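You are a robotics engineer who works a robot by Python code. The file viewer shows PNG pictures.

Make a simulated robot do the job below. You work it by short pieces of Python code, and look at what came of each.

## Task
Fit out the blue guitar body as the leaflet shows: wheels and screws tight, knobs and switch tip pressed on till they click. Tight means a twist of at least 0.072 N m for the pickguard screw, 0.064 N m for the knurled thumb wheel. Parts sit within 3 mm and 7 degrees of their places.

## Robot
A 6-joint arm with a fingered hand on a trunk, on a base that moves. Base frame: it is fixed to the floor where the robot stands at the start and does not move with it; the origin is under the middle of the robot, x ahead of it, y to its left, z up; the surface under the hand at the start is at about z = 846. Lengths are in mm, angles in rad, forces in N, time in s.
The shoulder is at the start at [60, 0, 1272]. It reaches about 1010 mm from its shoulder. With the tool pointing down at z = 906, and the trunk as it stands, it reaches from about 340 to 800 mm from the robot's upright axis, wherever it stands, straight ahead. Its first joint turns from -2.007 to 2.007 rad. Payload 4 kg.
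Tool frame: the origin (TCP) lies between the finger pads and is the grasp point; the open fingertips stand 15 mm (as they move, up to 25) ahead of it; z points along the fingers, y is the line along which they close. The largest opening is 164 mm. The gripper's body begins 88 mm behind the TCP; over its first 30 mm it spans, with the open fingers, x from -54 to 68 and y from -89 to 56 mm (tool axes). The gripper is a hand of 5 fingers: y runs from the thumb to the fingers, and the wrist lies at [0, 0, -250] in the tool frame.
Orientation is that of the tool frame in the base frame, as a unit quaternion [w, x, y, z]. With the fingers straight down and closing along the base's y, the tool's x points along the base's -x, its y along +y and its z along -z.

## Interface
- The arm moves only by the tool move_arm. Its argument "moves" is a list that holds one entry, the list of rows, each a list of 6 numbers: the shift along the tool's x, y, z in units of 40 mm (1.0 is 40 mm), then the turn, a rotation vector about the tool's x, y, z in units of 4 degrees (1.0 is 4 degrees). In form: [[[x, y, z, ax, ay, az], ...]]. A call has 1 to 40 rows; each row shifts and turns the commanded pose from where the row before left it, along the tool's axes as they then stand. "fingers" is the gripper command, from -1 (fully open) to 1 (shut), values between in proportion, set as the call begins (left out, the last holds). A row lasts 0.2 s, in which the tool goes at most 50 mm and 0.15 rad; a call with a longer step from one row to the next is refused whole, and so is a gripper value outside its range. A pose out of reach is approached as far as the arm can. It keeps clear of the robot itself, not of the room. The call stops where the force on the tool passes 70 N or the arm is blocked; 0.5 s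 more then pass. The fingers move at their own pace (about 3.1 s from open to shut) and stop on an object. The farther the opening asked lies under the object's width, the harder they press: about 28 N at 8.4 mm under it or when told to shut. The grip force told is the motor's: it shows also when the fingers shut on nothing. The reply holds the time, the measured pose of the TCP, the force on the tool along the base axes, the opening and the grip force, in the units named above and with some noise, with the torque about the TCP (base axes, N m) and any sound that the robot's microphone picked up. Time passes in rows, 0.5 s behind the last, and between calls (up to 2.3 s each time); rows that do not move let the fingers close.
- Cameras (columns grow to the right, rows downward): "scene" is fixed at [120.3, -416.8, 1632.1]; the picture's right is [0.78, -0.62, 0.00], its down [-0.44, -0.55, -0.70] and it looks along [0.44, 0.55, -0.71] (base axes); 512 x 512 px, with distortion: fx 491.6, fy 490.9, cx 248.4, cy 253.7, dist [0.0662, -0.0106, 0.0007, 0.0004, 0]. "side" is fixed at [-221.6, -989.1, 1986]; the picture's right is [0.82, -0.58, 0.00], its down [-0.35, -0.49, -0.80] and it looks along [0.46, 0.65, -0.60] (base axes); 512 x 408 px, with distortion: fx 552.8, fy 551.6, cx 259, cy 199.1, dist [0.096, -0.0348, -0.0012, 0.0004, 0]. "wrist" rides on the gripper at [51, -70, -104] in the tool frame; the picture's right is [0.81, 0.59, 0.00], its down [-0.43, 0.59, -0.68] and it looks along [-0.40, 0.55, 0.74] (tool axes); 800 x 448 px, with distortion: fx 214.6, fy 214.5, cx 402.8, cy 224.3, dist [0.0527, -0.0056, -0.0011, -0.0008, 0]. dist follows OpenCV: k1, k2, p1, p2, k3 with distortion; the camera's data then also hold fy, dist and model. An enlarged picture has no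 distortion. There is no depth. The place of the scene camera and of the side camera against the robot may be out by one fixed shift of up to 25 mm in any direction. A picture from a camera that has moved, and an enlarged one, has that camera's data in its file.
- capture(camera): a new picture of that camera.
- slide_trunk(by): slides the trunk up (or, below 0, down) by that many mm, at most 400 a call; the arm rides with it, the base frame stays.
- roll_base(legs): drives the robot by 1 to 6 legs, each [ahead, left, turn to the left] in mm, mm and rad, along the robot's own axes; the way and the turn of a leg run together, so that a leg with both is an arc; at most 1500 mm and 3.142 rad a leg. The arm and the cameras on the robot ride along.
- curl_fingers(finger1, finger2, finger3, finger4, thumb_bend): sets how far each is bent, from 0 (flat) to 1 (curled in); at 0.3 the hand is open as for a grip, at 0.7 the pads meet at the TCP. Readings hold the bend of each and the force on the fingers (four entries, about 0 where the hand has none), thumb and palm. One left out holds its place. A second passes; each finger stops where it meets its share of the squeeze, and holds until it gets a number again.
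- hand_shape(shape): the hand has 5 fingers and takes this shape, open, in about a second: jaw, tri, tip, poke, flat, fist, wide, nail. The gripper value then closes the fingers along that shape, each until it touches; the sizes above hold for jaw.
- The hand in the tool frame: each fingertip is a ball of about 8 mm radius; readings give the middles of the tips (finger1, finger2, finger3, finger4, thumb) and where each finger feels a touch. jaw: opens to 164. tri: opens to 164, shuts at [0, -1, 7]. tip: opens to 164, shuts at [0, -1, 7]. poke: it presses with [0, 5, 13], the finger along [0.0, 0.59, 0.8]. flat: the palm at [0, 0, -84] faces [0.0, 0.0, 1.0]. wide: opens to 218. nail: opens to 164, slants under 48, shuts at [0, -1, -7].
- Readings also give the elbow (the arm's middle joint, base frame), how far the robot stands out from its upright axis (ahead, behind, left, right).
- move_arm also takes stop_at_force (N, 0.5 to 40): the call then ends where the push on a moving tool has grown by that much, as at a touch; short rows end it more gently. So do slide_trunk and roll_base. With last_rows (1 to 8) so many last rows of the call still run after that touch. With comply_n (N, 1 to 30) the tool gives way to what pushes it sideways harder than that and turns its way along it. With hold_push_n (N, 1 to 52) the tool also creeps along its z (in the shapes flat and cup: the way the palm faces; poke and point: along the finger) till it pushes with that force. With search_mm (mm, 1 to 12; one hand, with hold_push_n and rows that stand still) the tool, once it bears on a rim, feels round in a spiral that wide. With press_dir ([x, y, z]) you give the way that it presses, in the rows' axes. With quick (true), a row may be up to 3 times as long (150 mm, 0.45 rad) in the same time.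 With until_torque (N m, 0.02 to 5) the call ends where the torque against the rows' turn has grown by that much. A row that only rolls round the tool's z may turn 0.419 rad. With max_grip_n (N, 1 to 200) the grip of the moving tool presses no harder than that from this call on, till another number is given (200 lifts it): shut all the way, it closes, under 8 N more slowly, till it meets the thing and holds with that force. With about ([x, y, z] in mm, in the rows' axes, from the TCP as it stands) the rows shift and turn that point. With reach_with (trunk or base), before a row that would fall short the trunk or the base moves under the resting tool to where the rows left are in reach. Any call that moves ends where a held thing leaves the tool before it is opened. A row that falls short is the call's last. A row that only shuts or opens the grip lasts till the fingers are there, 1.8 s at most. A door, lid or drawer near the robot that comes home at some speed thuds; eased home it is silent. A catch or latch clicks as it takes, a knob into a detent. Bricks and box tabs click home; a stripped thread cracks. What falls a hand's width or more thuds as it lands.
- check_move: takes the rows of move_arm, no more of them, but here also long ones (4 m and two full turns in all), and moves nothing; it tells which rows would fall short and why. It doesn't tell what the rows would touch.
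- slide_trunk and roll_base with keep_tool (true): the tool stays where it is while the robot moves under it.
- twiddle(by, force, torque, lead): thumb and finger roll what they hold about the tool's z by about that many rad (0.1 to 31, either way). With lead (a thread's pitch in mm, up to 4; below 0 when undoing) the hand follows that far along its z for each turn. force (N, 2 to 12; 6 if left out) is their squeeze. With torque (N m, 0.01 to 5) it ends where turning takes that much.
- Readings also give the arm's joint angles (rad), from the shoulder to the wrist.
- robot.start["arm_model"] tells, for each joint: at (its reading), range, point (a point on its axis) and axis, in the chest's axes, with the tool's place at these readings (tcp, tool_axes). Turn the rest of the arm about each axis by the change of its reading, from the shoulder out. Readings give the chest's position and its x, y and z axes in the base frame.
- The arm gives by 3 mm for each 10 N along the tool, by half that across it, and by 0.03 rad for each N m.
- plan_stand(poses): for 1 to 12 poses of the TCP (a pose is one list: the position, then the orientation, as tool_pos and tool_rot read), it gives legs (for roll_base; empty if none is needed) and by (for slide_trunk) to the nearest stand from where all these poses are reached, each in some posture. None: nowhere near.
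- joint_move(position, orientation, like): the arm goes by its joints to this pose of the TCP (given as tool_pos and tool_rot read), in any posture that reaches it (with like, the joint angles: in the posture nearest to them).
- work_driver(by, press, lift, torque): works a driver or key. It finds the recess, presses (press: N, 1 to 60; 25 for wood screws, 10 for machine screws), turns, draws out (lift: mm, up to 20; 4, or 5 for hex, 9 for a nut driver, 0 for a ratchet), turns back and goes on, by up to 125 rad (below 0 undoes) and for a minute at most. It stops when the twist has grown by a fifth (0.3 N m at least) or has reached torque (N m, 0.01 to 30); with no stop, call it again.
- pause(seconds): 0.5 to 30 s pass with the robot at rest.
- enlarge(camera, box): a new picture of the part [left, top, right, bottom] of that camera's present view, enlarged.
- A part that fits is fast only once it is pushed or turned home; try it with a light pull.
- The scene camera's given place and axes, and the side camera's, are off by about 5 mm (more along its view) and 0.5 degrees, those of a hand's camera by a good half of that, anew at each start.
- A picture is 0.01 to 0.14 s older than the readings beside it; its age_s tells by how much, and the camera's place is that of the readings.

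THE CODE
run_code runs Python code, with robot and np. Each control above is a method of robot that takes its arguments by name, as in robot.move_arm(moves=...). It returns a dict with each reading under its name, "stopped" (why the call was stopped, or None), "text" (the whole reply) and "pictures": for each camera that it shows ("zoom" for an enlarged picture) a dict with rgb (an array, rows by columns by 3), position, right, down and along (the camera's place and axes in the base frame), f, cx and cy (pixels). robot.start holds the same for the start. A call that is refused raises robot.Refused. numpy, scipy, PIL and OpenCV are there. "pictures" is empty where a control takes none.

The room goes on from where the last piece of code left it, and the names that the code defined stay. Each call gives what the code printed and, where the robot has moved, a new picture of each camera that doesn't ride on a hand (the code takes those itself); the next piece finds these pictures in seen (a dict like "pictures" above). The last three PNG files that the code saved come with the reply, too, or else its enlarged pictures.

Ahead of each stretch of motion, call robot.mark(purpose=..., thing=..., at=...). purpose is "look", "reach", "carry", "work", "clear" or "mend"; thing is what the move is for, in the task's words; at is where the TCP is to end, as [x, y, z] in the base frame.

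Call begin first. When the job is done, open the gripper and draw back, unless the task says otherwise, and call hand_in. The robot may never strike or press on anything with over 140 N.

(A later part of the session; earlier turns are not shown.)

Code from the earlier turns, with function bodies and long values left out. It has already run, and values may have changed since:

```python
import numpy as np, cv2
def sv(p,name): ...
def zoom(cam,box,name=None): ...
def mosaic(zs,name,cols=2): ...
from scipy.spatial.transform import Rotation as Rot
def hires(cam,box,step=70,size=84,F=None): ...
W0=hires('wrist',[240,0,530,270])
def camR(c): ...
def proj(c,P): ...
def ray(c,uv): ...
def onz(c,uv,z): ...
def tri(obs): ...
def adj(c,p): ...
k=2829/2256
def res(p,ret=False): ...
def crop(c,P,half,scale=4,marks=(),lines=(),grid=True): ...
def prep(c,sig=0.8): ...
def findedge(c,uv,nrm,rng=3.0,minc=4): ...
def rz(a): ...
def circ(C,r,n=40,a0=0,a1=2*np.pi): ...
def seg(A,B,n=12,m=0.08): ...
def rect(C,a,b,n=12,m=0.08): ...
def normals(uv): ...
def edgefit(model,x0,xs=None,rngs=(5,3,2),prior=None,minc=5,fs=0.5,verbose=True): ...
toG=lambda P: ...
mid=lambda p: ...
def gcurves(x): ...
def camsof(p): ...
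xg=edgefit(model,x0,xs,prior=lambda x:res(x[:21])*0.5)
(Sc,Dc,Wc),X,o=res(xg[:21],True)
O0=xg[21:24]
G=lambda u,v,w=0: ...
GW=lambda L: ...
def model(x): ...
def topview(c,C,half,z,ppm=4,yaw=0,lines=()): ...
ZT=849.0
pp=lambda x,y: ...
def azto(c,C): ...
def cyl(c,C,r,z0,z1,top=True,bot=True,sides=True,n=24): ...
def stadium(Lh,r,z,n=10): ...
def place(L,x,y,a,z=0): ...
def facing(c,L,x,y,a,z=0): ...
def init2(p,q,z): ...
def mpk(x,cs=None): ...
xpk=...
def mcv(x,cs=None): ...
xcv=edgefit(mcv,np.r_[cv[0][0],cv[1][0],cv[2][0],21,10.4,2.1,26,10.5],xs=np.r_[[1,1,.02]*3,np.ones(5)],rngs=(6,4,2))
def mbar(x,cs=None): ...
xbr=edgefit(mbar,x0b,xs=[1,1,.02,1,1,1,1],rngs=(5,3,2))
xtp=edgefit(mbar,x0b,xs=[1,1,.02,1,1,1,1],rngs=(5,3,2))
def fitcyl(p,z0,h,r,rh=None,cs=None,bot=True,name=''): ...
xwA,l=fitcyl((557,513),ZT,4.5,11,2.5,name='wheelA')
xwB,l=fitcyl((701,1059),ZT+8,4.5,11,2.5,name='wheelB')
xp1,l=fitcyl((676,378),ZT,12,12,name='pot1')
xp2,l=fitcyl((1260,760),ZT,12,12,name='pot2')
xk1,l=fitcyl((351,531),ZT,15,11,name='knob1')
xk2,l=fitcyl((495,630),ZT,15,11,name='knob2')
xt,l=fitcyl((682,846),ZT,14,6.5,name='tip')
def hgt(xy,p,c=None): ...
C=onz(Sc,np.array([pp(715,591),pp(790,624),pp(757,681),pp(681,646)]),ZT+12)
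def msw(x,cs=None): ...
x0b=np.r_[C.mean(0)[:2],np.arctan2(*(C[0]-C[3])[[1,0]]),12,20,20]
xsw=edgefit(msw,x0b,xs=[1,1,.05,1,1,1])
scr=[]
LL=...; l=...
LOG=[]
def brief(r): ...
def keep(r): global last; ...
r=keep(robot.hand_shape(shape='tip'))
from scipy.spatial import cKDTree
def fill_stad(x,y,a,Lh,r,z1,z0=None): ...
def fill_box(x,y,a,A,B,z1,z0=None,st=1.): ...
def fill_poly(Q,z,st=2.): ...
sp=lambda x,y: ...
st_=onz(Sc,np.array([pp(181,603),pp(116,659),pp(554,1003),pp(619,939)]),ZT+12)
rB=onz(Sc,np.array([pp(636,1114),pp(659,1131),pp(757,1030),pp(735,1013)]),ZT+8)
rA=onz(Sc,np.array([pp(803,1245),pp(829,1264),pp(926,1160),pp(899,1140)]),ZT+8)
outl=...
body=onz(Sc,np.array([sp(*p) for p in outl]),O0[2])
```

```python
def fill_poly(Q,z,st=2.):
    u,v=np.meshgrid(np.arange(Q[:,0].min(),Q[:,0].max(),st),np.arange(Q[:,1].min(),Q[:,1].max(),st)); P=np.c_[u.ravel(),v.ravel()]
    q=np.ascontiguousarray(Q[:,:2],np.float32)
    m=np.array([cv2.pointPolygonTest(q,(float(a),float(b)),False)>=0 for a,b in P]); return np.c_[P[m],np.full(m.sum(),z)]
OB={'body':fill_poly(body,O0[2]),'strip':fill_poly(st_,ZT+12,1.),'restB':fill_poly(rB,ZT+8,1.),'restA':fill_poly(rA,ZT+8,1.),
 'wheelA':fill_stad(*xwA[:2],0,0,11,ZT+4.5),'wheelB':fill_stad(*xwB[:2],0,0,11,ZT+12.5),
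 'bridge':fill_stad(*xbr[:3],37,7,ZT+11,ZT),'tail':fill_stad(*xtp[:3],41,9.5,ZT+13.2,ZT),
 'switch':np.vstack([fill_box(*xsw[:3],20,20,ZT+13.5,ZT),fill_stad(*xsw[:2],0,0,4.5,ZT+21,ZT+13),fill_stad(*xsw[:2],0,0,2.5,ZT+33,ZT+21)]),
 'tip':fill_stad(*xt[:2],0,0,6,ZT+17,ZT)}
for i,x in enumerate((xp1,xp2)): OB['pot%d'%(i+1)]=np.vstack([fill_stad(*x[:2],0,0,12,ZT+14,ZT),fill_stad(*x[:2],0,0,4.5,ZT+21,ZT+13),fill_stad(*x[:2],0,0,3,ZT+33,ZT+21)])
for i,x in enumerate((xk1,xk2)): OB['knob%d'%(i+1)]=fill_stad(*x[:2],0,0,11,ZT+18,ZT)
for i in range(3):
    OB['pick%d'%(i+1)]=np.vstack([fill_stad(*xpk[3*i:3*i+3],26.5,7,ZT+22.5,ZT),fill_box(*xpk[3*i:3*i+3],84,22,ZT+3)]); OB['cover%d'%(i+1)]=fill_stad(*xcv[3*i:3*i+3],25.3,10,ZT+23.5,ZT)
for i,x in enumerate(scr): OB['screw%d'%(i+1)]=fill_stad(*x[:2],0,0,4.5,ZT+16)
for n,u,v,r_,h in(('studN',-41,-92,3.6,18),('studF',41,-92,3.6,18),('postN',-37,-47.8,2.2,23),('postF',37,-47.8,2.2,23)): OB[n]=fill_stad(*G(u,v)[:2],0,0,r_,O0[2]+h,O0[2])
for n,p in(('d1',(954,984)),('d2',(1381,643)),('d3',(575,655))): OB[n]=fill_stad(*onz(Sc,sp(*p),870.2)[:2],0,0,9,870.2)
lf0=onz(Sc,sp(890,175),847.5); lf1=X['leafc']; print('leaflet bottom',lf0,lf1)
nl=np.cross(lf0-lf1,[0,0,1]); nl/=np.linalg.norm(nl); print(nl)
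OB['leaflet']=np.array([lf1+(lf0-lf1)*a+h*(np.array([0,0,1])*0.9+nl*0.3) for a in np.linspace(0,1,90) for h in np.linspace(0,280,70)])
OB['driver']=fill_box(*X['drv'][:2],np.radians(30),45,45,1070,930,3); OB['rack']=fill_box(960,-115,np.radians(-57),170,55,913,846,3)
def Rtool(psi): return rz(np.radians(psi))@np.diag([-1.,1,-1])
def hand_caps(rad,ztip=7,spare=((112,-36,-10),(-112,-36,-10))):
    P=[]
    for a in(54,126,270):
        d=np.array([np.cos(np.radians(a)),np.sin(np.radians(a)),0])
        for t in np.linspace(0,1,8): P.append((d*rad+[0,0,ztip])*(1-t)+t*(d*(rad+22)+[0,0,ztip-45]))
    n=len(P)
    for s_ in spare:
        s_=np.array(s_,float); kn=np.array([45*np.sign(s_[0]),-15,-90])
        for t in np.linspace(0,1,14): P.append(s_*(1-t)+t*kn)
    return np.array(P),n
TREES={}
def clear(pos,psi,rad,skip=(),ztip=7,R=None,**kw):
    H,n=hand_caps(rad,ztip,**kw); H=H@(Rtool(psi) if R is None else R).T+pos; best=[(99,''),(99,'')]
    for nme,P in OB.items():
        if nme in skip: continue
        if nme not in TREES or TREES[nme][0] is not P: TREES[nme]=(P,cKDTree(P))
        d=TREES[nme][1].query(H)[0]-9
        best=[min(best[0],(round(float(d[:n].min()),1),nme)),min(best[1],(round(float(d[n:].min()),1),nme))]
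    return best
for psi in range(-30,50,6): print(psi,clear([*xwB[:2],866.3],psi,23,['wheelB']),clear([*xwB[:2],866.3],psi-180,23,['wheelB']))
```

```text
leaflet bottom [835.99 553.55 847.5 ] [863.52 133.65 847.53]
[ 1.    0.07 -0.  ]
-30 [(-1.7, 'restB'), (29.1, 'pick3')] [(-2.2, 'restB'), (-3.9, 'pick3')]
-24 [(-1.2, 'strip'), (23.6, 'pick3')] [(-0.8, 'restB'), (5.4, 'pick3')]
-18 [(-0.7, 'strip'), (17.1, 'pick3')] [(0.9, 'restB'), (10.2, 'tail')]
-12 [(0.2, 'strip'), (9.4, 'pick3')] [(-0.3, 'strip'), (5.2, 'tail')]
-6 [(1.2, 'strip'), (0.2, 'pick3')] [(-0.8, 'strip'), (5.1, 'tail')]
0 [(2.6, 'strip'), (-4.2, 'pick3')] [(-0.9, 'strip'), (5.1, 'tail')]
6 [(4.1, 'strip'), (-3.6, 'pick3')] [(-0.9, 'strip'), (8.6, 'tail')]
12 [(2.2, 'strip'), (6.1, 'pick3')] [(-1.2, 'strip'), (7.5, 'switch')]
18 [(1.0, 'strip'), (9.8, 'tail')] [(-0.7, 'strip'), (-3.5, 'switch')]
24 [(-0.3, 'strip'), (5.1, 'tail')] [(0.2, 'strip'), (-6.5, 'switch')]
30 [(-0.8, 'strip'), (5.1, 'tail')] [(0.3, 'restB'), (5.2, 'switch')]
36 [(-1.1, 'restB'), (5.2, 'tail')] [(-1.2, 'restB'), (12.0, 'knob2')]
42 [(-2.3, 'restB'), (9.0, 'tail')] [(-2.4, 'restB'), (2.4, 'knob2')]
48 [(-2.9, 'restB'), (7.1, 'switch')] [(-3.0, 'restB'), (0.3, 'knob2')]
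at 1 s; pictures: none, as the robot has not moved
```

```python
from scipy.spatial.transform import Slerp
def poseof(r):
    q=r['tool_rot']; return np.array(r['tool_pos'],float),Rot.from_quat([q[1],q[2],q[3],q[0]]).as_matrix()
def psiof(R): return np.degrees(np.arctan2(-R[0,1],R[1,1]))
CMD={'p':poseof(last)[0],'R':poseof(last)[1]}
def gval(gap): return float(np.clip(1-2*gap/164.,-1,1))
def rows_from(p,R,poses):
    rows=[]
    for q,Q in poses:
        rows.append([*(R.T@(q-p)/40),*(np.degrees(Rot.from_matrix(R.T@Q).as_rotvec())/4)]); p,R=q,Q
    return [[float(v) for v in r_] for r_ in rows]
def path(p0,R0,wps,v=42,w=0.13,blend=25,acc=14,vend=4,turn=(0,1)):
    """wps: list of positions, last entry (pos,R) ; rounded corners, eased speed; rotation (via psi, unwrapped) spread over part of the way"""
    P=[np.array(p0,float)]+[np.array(x,float) for x in wps['p']]
    D=[P[0]]
    for i in range(1,len(P)-1):
        a,b=P[i-1]-P[i],P[i+1]-P[i]; la,lb=np.linalg.norm(a),np.linalg.norm(b)
        ra=min(blend,la*(0.5 if i>1 else 0.7)); rb=min(blend,lb*(0.5 if i<len(P)-2 else 0.7))
        A,B=P[i]+a/la*ra,P[i]+b/lb*rb
        D+=list(np.linspace(D[-1],A,40)[1:]); D+=[(1-t)**2*A+2*t*(1-t)*P[i]+t*t*B for t in np.linspace(0,1,20)[1:]]
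    D+=list(np.linspace(D[-1],P[-1],60)[1:]); D=np.array(D); s=np.r_[0,np.cumsum(np.linalg.norm(np.diff(D,axis=0),axis=1))]+np.arange(len(D))*1e-7; L=s[-1]
    R1=wps['R']; dpsi=wps.get('dpsi')
    if dpsi is None: dpsi=(psiof(R1)-psiof(R0)+180)%360-180
    rest=Rot.from_matrix((rz(np.radians(dpsi))@R0).T@R1).as_rotvec()
    def Rat(f): return rz(np.radians(dpsi*f))@R0@Rot.from_rotvec(rest*f).as_matrix()
    ang=abs(np.radians(dpsi))+np.linalg.norm(rest)
    u=np.linspace(0,1,2000); ss=u*L
    ff=np.clip((u-turn[0])/(turn[1]-turn[0]),0,1); ff=0.5*ff+0.5*(ff*ff*(3-2*ff))
    vv=np.minimum(v,np.minimum(np.sqrt(6**2+2*acc*ss),np.sqrt(vend**2+2*acc*0.7*(L-ss))))
    dt=np.maximum(np.diff(ss)/vv[1:],np.diff(ff)*ang/w); T=np.r_[0,np.cumsum(dt)]; n=max(1,int(np.ceil(T[-1])))
    tt=np.linspace(0,T[-1],n+1)[1:]; si=np.interp(tt,T,ss); fi=np.interp(tt,T,ff)
    return [(np.array([np.interp(a,s,D[:,j]) for j in range(3)]),Rat(f)) for a,f in zip(si,fi)]
def run(poses,frm=None,hold=0,show=True,**kw):
    p,R=frm or (CMD['p'],CMD['R']); rows=rows_from(p,R,poses)+[[0.]*6]*hold
    for i in range(0,len(rows),40):
        r=keep(robot.move_arm(moves=[rows[i:i+40]],**kw)); kw.pop('fingers',None)
        if r['stopped']: break
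    if r['stopped'] or kw.get('hold_push_n') or kw.get('comply_n'): CMD['p'],CMD['R']=poseof(r)
    elif poses: CMD['p'],CMD['R']=poses[-1]
    if show: brief(r)
    return r
def go(pts,psi=None,R=None,dpsi=None,hold=0,check=False,pk={},**kw):
    R1=R if R is not None else (Rtool(psi) if psi is not None else CMD['R'])
    ps=path(CMD['p'],CMD['R'],{'p':pts,'R':R1,'dpsi':dpsi},**pk)
    if check: 
        c=robot.check_move(moves=[rows_from(CMD['p'],CMD['R'],ps)[:40]]); print(len(ps),c['text']); return ps
    return run(ps,hold=hold,**kw)
go([[508,-150,960],[*xwB[:2],905]],12.5,check=True)
r=go([[508,-175,970],[*xwB[:2],905]],12.5,fingers=gval(32),hold=2,pk=dict(blend=60)); print(r['text'])
sv(r['pictures']['wrist'] if 'wrist' in r['pictures'] else robot.capture(camera='wrist')['pictures']['wrist'],'b.png')
```

```text
13 every row is in reach
fingertips at the last pose, as now bent (base frame): [[405.0, -251.0, 914.0], [439.0, -132.0, 898.0], [543.0, -109.0, 898.0], [624.0, -203.0, 915.0], [526.0, -280.0, 898.0]]
t 4.9 pos [ 507.4 -192.8  905.2] psi 12.7 z-axis [0.001, 0.006, -1.0] F [-0.3, -0.2, -0.1] T [0.03, 0.02, -0.04] gap 31.6 grip 0.1 stopped: None
t: 4.9
tool_pos: [507.4, -192.8, 905.2]
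tool_rot: [0.001, -0.111, 0.994, 0.003]
wrist_force: [-0.3, -0.2, -0.1]
mean force: [0.17, -0.12, 0.02]
wrist_torque: [0.03, 0.02, -0.04]
finger_gap: 31.6
finger_force: 0.1
shape: tip
bend: [0.0, 0.63, 0.63, 0.0, 0.62]
finger forces: [0.0, 0.1, 0.1, 0.0, 0.0, 0.0]
fingertips: [[112.7, -35.8, -11.3], [14.2, 19.0, 6.3], [-13.6, 19.3, 6.4], [-113.6, -37.1, -10.7], [0.1, -24.1, 7.6]]
joint angles: [0.412, 0.759, 0.0, 1.922, 0.014, 0.463, -2.215]
elbow: [308.4, -105.2, 1499.2]
joints allow a turn about the tool's z of: [5.236, -0.698]
trunk travel left (down, up): [-800.0, 190.0]
robot x, y, heading: [2.3, -2.3, 0.001]
stands out: [638.0, 308.0, 308.0, 308.0]
chest position: [2.3, 0.4, 1272.1]
chest axes: [[1.0, 0.0, -0.0015], [0.0, 1.0, 0.0], [0.0015, 0.0, 1.0]]
at 5 s; pictures: scene, side, b.png
```

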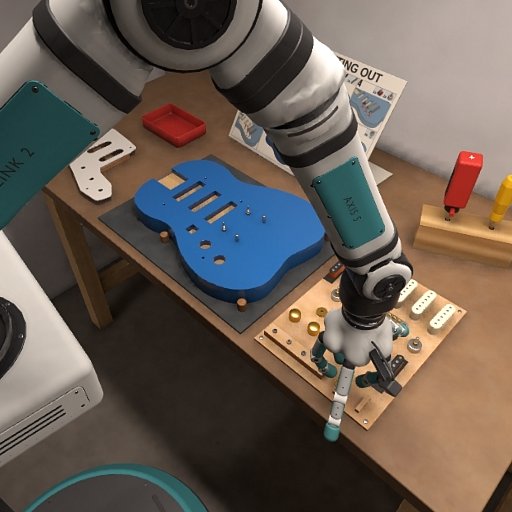

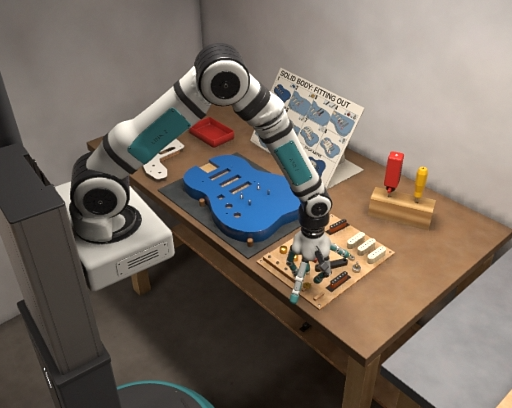

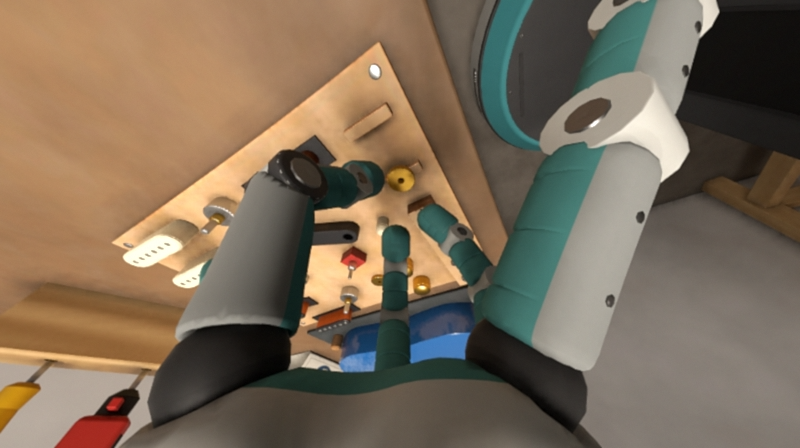

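```python
R0w=camR(W0); MOUNT=np.r_[R0w.T@xg[15:18],R0w.T@xg[18:21]]
print('mount',MOUNT[:3],np.degrees(MOUNT[3:]))
def wadj(c,m=None):
    m=MOUNT if m is None else m; R=camR(c); return adj(c,np.r_[R@m[:3],R@m[3:]])
SADJ=np.r_[xg[0:3]+xg[12:15],xg[3:6]]; DADJ=np.r_[xg[6:9]+xg[12:15],xg[9:12]]
W1=hires('wrist',[300,50,460,310]); w=wadj(W1)
p,R=poseof(last); print('cam in tool',R.T@(W1['position']-p),R.T@camR(W1))
p_,R_=poseof(robot.start); print('cam in tool start',R_.T@(W0['position']-p_),R_.T@camR(W0))
def sphere(c,C,r,n=40):
    d=C-c['position']; L=np.linalg.norm(d); d/=L; a=np.cross(d,[1,0,0.1]); a/=np.linalg.norm(a); b=np.cross(d,a); t=np.linspace(0,2*np.pi,n)[:,None]
    return C-d*r*r/L+r*np.sqrt(1-(r/L)**2)*(a*np.cos(t)+b*np.sin(t))
tips=np.array(last['fingertips'])@R.T+p
L=cyl(w,xwB[:2],10.9,ZT+8,ZT+12.5)+[circ([*xwB[:2],ZT+12.5],2.6)]+[sphere(w,t,8) for t in tips[[1,2,4]]]+[l for c,l in msw(xsw,[w])]+[circ(X['rv3'],4),np.vstack([rA,rA[:1]]),np.vstack([st_,st_[:1]])]+cyl(w,xt[:2],6.1,ZT,ZT+10)
sv(crop(w,np.array(w['rgb'].shape[1::-1])/2,np.array(w['rgb'].shape[1::-1])//2,1,lines=L),'a.png')
```

```text
mount [ 0.04  0.4  -0.18] [ 0.09 -0.05 -0.38]
cam in tool [  53.02  -68.67 -102.24] [[ 0.81 -0.43 -0.4 ]
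 [ 0.59  0.6   0.55]
 [-0.   -0.68  0.74]]
cam in tool start [  53.41  -71.02 -104.61] [[ 0.81 -0.43 -0.4 ]
 [ 0.59  0.59  0.55]
 [-0.   -0.68  0.73]]
at 5 s; pictures: a.png
```

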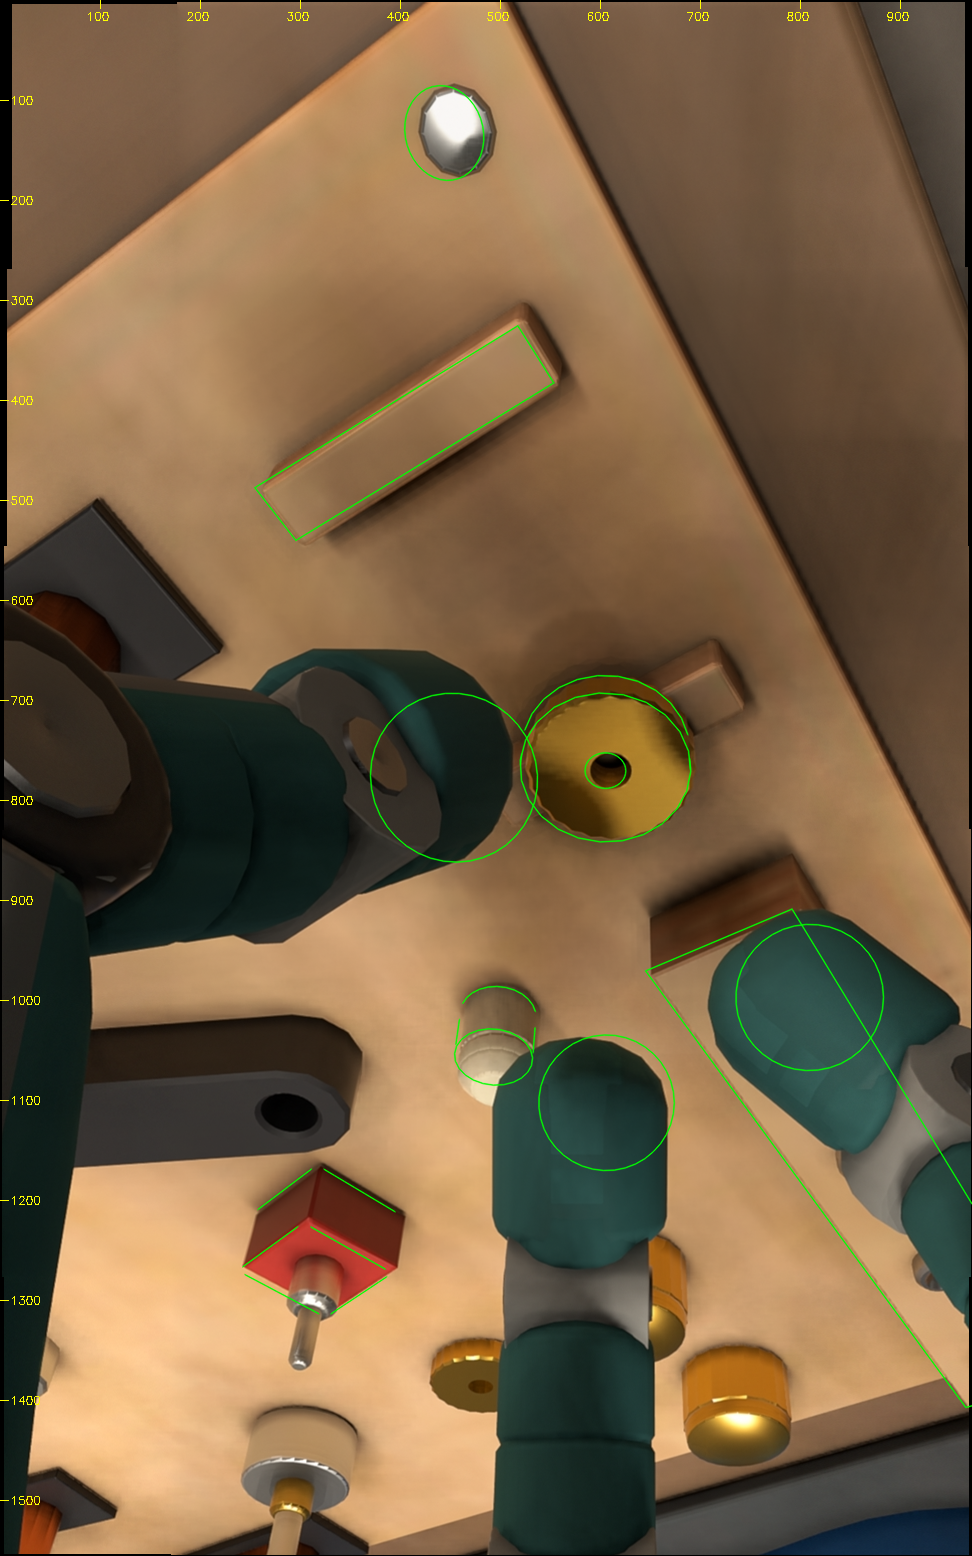

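```python
np.set_printoptions(precision=4)
Rc0=R_.T@camR(W0); Rc1=R.T@camR(W1); print(np.degrees(Rot.from_matrix(Rc0.T@Rc1).as_rotvec())); print(Rc0,Rc1)
np.set_printoptions(precision=2)
RCT=Rot.from_matrix([Rc0,Rc1]).mean().as_matrix()   # given camera axes in the tool frame
def tipsil(c,C,ax,rho,e,rr,spread=1.9,n=26,hl=10):
    a=np.cross(ax,[1,0.2,0.1]); a/=np.linalg.norm(a); b=np.cross(ax,a)
    d=proj(c,C+ax*3)-proj(c,C); th=np.arctan2(d[1],d[0])+np.linspace(-spread,spread,n)
    N=np.stack([np.cos(th),np.sin(th)],1); Rm=camR(c); out=[]
    for nn in N:
        P=C
        for it in range(3):
            uv=proj(c,P); n3=Rm@np.array([nn[0],nn[1],-(nn[0]*(uv[0]-c['cx'])+nn[1]*(uv[1]-c['cy']))/c['f']]); n3/=np.linalg.norm(n3)
            na=n3@ax; rad=n3-na*ax; rad/=np.linalg.norm(rad)
            P=C+ax*((e-rr) if na>-0.02 else -hl)+rad*(rho-rr)+n3*rr
        out.append(P)
    return np.array(out)
dirs={i:np.array([np.cos(np.radians(a)),np.sin(np.radians(a)),0]) for i,a in enumerate((-18,54,126,198,270))}
def toolfromcam(c,m): # c: given (unadjusted) wrist camera
    Rt=camR(c)@RCT.T; return wadj(c)['position']-Rt@m,Rt
def mt(x):
    out=[]
    p0,Rt0=toolfromcam(W0,x[:3]); p1,Rt1=toolfromcam(W1,x[:3])
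    for c,ii in((Sc,(0,1,3,4)),(Dc,(0,1,2,3,4))):
        for i in ii: out.append((c,tipsil(c,p0+Rt0@(dirs[i]*x[5]+[0,0,7]),Rt0[:,2],x[3],8,x[4],1.5,14)))
    for i in(0,4): out.append((Wc,tipsil(Wc,p0+Rt0@(dirs[i]*x[5]+[0,0,7]),Rt0[:,2],x[3],8,x[4],1.5)))
    for i in(1,2,4): out.append((w,tipsil(w,p1+Rt1@(dirs[i]*x[6]+[0,0,7]),Rt1[:,2],x[3],8,x[4],1.5)))
    return out
prep(w)
xm=edgefit(mt,[55,-67,-103,9.5,6,90,23.8],rngs=(14,8,4,3),fs=1.5); print(xm)
Ls=mt(xm)
mosaic([crop(w,(620,900),(380,300),1,lines=[l for c,l in Ls if c is w]),crop(Sc,(1060,330),(380,300),1,lines=[l for c,l in Ls if c is Sc]),crop(Dc,(740,200),(253,200),1.5,lines=[l for c,l in Ls if c is Dc]),crop(Wc,(876,380),(876,300),0.43,lines=[l for c,l in Ls if c is Wc])],'a.png')
```

```text
[ 0.2844 -0.129   0.0057]
[[ 0.8086 -0.4329 -0.3985]
 [ 0.5884  0.5924  0.5503]
 [-0.0021 -0.6794  0.7338]] [[ 0.8076 -0.435  -0.3982]
 [ 0.5897  0.5951  0.546 ]
 [-0.0005 -0.6758  0.7371]]
edgefit n 185 med|r| 0.62 inl 0.64
[ 54.89 -67.16 -99.94  10.72   8.94  91.81  24.82]
at 5 s; pictures: a.png
```

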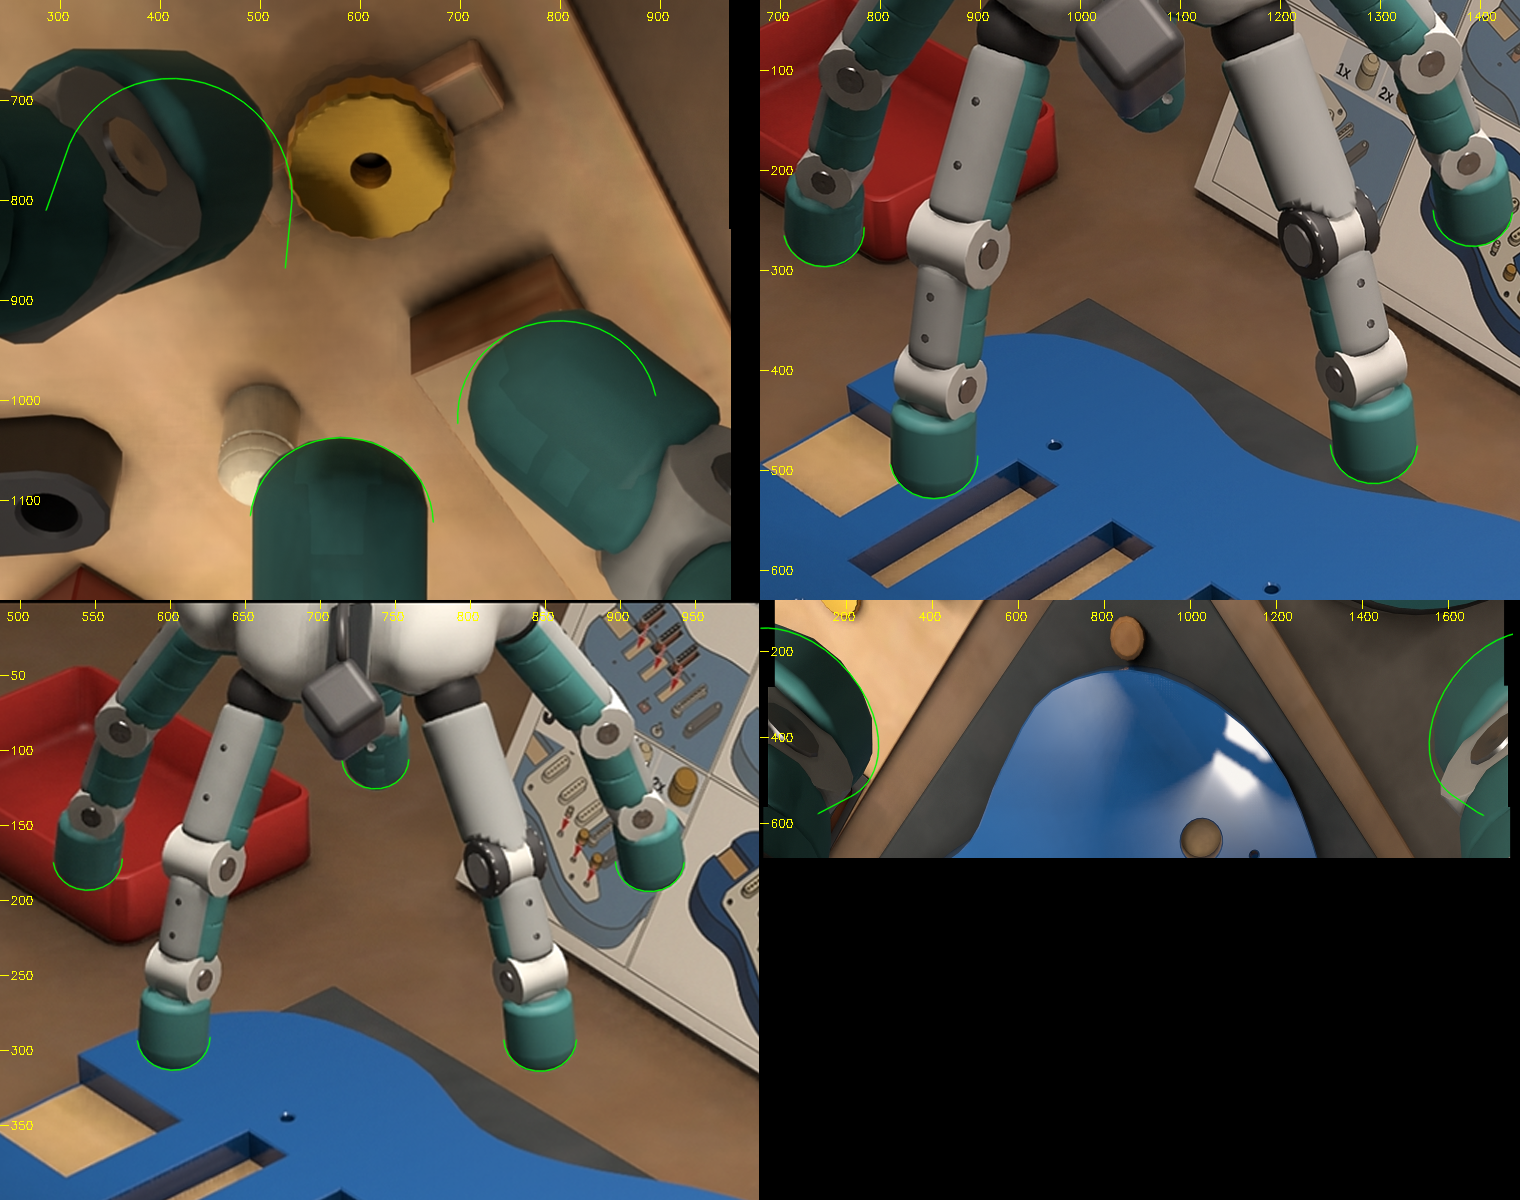

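```python
def zat(cam,P,half=42):
    """6x enlarged, adjusted picture round a 3D point"""
    raw=seen[cam] if cam!='wrist' else None
    if cam=='wrist':
        raw=robot.capture(camera='wrist')['pictures']['wrist']; c=wadj(raw)
    else: c=adj(raw,SADJ if cam=='scene' else DADJ)
    q=(np.asarray(P,float)-c['position'])@camR(c); xn=q[:2]/q[2]; r2=xn@xn; d=raw['dist']; xn=xn*(1+d[0]*r2+d[1]*r2*r2); uv=xn*raw['f']+[raw['cx'],raw['cy']]
    H,W=raw['rgb'].shape[:2]; hx=half if cam!='wrist' else half*W/H; hy=hx*H/W
    x0=int(np.clip(round(uv[0]-hx),0,W-2*hx)); y0=int(np.clip(round(uv[1]-hy),0,H-2*hy))
    z=zoom(cam,[x0,y0,x0+round(2*hx),y0+round(2*hy)])
    o=wadj(z) if cam=='wrist' else adj(z,SADJ if cam=='scene' else DADJ); o['given']={k_:z[k_] for k_ in('position','right','down','along')}; prep(o); return o
S1=zat('scene',p); D1=zat('side',p)
def tipsil2(c,C,Rt,dr,a_r,a_t,e,rr,spread=1.9,n=26,hl=10,th0=None):
    ax=Rt[:,2]; er=Rt@dr; et=np.cross(ax,er)
    d=proj(c,C+ax*3)-proj(c,C); th=np.arctan2(d[1],d[0])+np.linspace(-spread,spread,n)
    N=np.stack([np.cos(th),np.sin(th)],1); Rm=camR(c); P=np.tile(C,(n,1))
    for it in range(3):
        uv=proj(c,P); n3=np.c_[N,-(N[:,0]*(uv[:,0]-c['cx'])+N[:,1]*(uv[:,1]-c['cy']))/c['f']]@Rm.T
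        nr,nt,na=n3@er*a_r,n3@et*a_t,n3@ax*a_t; h=np.hypot(nr,nt); L=np.sqrt(h*h+na*na)
        f=(1-rr)/h+rr/L
        P=C+np.outer(nr*f*a_r,er)+np.outer(nt*f*a_t,et)+np.outer(e-rr*a_t+na/L*rr*a_t,ax)
    return P
def mt(x):
    out=[]; sh=x[3:7]
    p0,Rt0=toolfromcam(W0,x[:3]); p1,Rt1=toolfromcam(W1,x[:3])
    for c,ii in((Sc,(0,1,3,4)),(Dc,(0,1,2,3,4))):
        for i in ii: out.append((c,tipsil2(c,p0+Rt0@(dirs[i]*(90+x[7])+[0,0,7]),Rt0,dirs[i],*sh,1.45,14)))
    for i in(0,4): out.append((Wc,tipsil2(Wc,p0+Rt0@(dirs[i]*(90+x[7])+[0,0,7]),Rt0,dirs[i],*sh,1.1)))
    for i in(1,2,4): out.append((w,tipsil2(w,p1+Rt1@(dirs[i]*(23.8+x[7])+[0,0,7]),Rt1,dirs[i],*sh,1.3 if i==4 else 1.45)))
    return out
xm=edgefit(mt,[55,-67,-100,9,10.5,8,0.7,1.5],xs=[1,1,1,1,1,1,.1,1],rngs=(20,14,8,4,3),fs=1.5,prior=lambda x:np.array([(x[5]-8)*100])); print(xm)
Ls=mt(xm); p1,Rt1=toolfromcam(W1,xm[:3]); print(p1)
ex=lambda c:[tipsil2(c,p1+Rt1@(dirs[i]*(23.8+xm[7])+[0,0,7]),Rt1,dirs[i],*xm[3:7],1.45) for i in(1,2,4)]
mosaic([crop(w,(620,900),(380,300),1,lines=[l for c,l in Ls if c is w]),crop(Wc,(876,380),(876,300),0.43,lines=[l for c,l in Ls if c is Wc]),crop(S1,p1,(190,150),2,lines=ex(S1)),crop(D1,p1,(126,100),3,lines=ex(D1))],'a.png')
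```

```text
edgefit n 217 med|r| 0.60 inl 0.67
[ 54.15 -66.17 -98.91  10.17   9.94   8.     0.74   1.57]
[ 509.12 -195.11  908.71]
at 5 s; pictures: a.png
```

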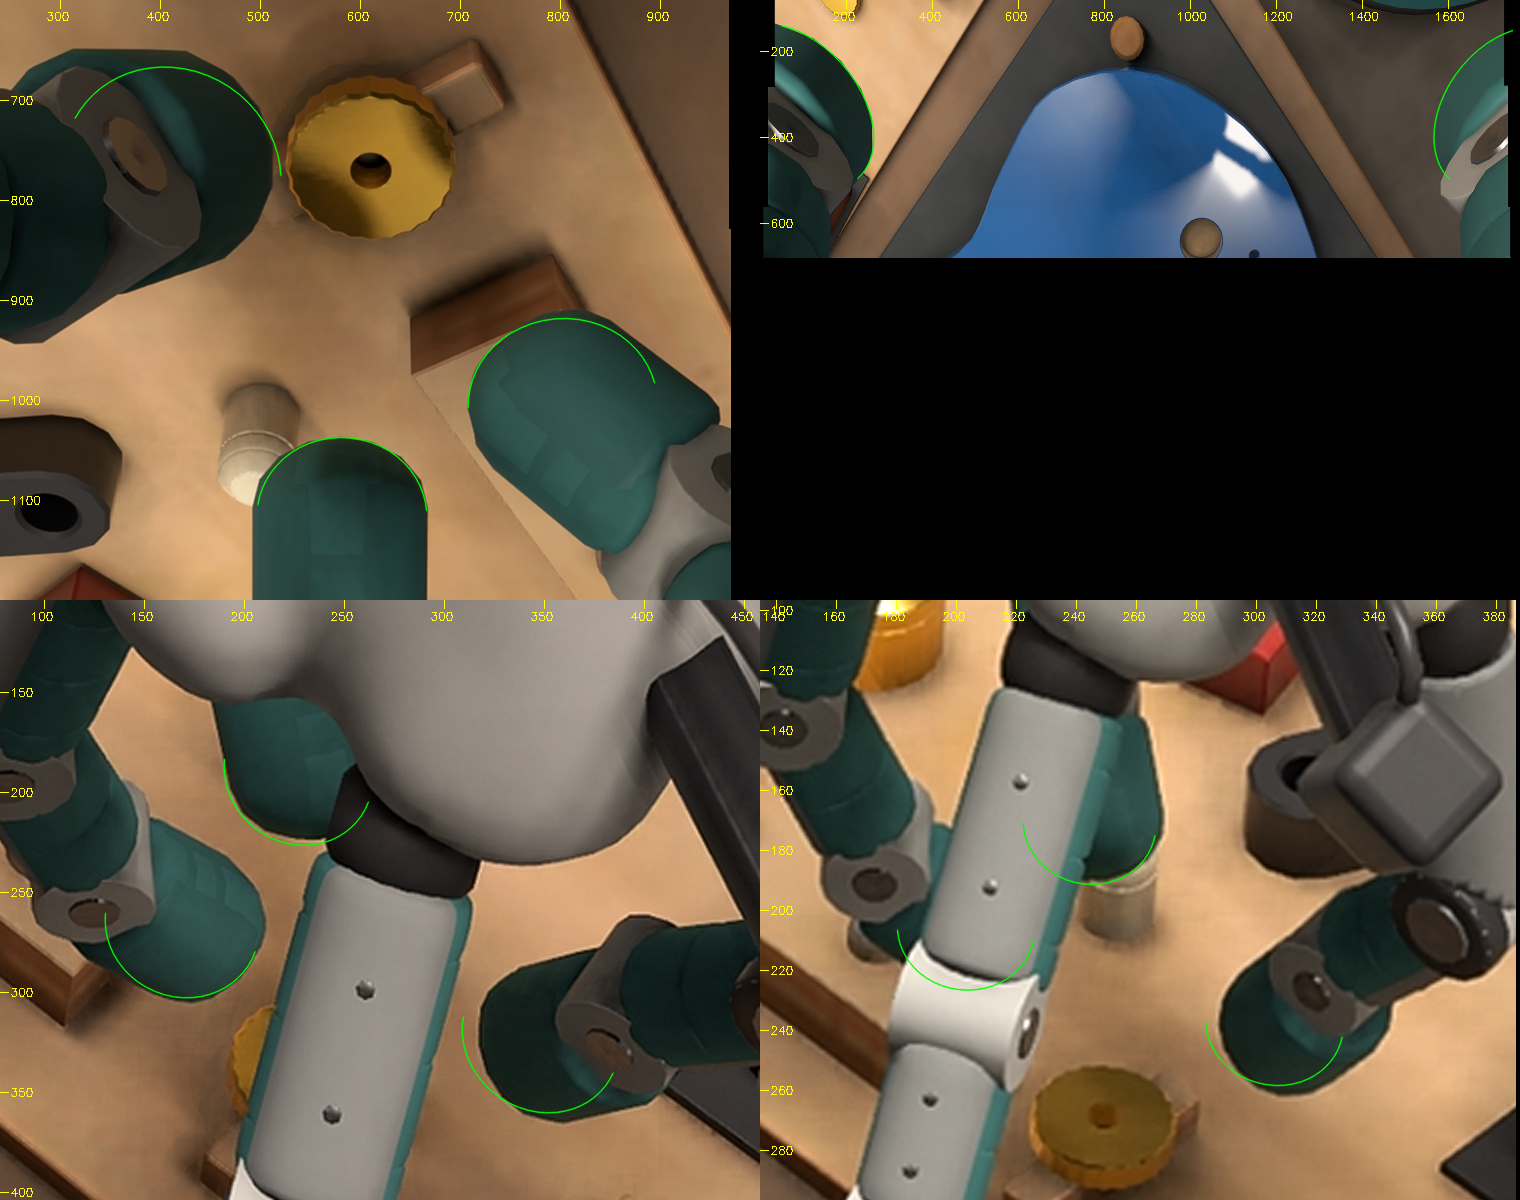

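```python
def tipsil3(c,p,Rt,i,rad,tilt,sh,spread=1.45,n=22,zt=7):
    dr=dirs[i]; t=np.cross([0,0,1],dr); Rk=Rt@Rot.from_rotvec(-t*tilt).as_matrix()
    return tipsil2(c,p+Rt@(dr*rad+[0,0,zt]),Rk,dr,*sh,spread,n)
def mt(x):
    out=[]; sh=x[3:7]
    p0,Rt0=toolfromcam(W0,x[:3]); p1,Rt1=toolfromcam(W1,x[:3])
    for c,ii in((Sc,(0,1,3,4)),(Dc,(0,1,2,3,4))):
        for i in ii: out.append((c,tipsil3(c,p0,Rt0,i,90+x[7],x[8],sh,1.45,14)))
    for i in(0,4): out.append((Wc,tipsil3(Wc,p0,Rt0,i,90+x[7],x[8],sh,1.1)))
    for i in(1,2,4): out.append((w,tipsil3(w,p1,Rt1,i,(x[11] if i==4 else x[10]),x[9],sh,1.5,30)))
    out+=[(S1,tipsil3(S1,p1,Rt1,4,x[11],x[9],sh)),(D1,tipsil3(D1,p1,Rt1,4,x[11],x[9],sh)),(S1,tipsil3(S1,p1,Rt1,1,x[10],x[9],sh))]
    return out
xm=edgefit(mt,[54.5,-67,-100,10,10,8,0.7,1,0,0.6,24,24],xs=[1,1,1,1,1,1,.1,1,.1,.1,1,1],rngs=(20,14,8,4,3),fs=1.5,prior=lambda x:np.array([(x[5]-8)*1])); print(xm)
Ls=mt(xm); p1,Rt1=toolfromcam(W1,xm[:3]); print(p1)
mosaic([crop(w,(620,900),(380,300),1,lines=[l for c,l in Ls if c is w]),crop(Wc,(876,380),(876,300),0.43,lines=[l for c,l in Ls if c is Wc]),crop(S1,p1,(190,150),2,lines=[l for c,l in Ls if c is S1]),crop(D1,p1,(126,100),3,lines=[l for c,l in Ls if c is D1])],'a.png')
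```

```text
edgefit n 318 med|r| 0.80 inl 0.60
[  54.15  -66.1  -101.77   10.38   10.27    5.64    0.85    1.26    0.08    0.86   22.69   24.3 ]
[ 509.13 -195.18  905.84]
at 5 s; pictures: a.png
```

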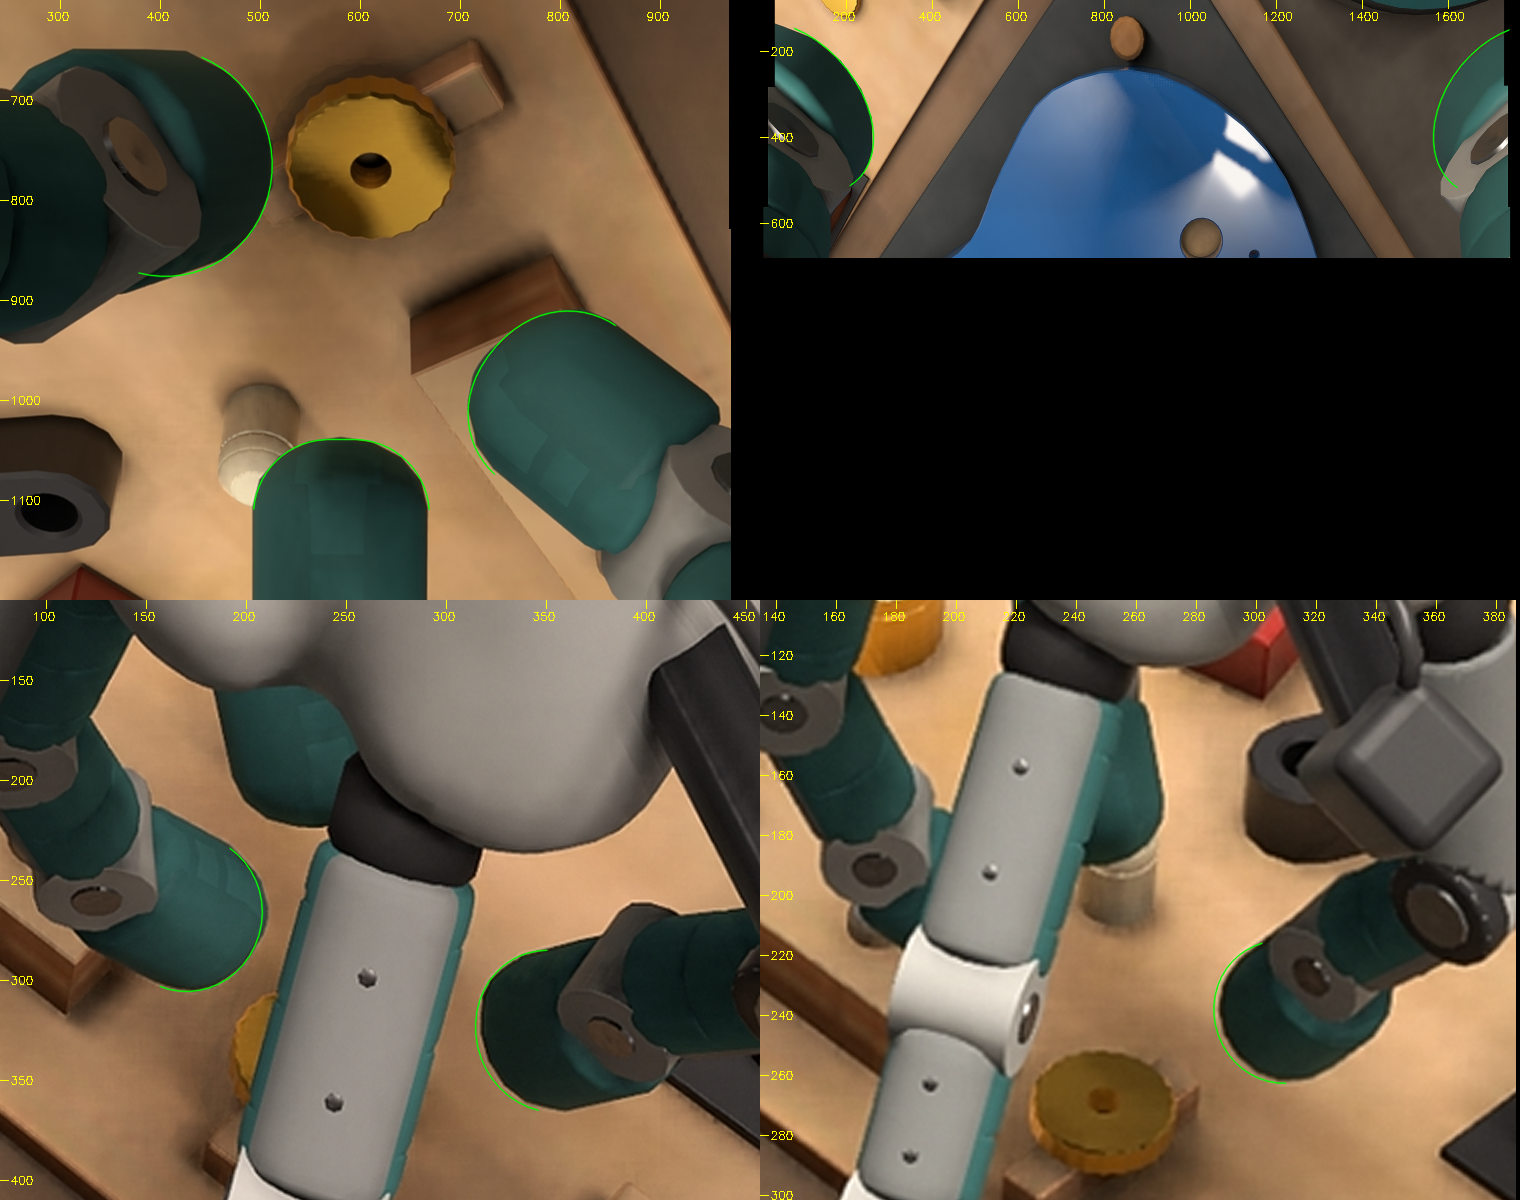

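```python
MT=np.array([54.15,-66.3,-101.8]); SAMP=[(W0,robot.start)]
def here(setcmd=True,show=True):
    c=robot.capture(camera='wrist')['pictures']['wrist']; p,R=toolfromcam(c,MT); pr,Rr=poseof(last)
    SAMP.append(({k_:c[k_] for k_ in('position','right','down','along')},{k_:last[k_] for k_ in('tool_pos','tool_rot')}))
    if show: print('here',p,'psi %.2f'%psiof(R),'z-axis',np.round(R[:2,2],4).tolist(),'minus reading',p-pr,'minus cmd',p-CMD['p'])
    if setcmd: CMD['p'],CMD['R']=p,R
    return p,R
here()
tgt=np.array([507.7,-191.4,867.0])
r=go([tgt+[0,0,22],tgt],12.5,stop_at_force=3,pk=dict(v=12,blend=8,vend=3)); p,R=here()
w=zat('wrist',tgt,45); sv(crop(w,(400,224),(400,224),1.3,lines=[circ([*tgt[:2],ZT+12.5],10.9),circ(p+R@[0,0,5.5],2.5)]),'a.png')
```

```text
here [ 509.09 -194.98  905.82] psi 12.70 z-axis [0.0011, 0.0036] minus reading [ 1.69 -2.18  0.62] minus cmd [ 1.02 -3.43  0.82]
t 6.9 pos [ 505.8 -189.3  865.4] psi 12.2 z-axis [0.006, 0.003, -1.0] F [0.1, 0.6, 0.6] T [0.04, -0.01, 0.02] gap 31.6 grip 0.1 stopped: None
here [ 508.99 -191.39  868.36] psi 12.24 z-axis [0.0069, -0.0014] minus reading [ 3.19 -2.09  2.96] minus cmd [1.29 0.01 1.36]
at 7 s; pictures: scene, side, a.png
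```

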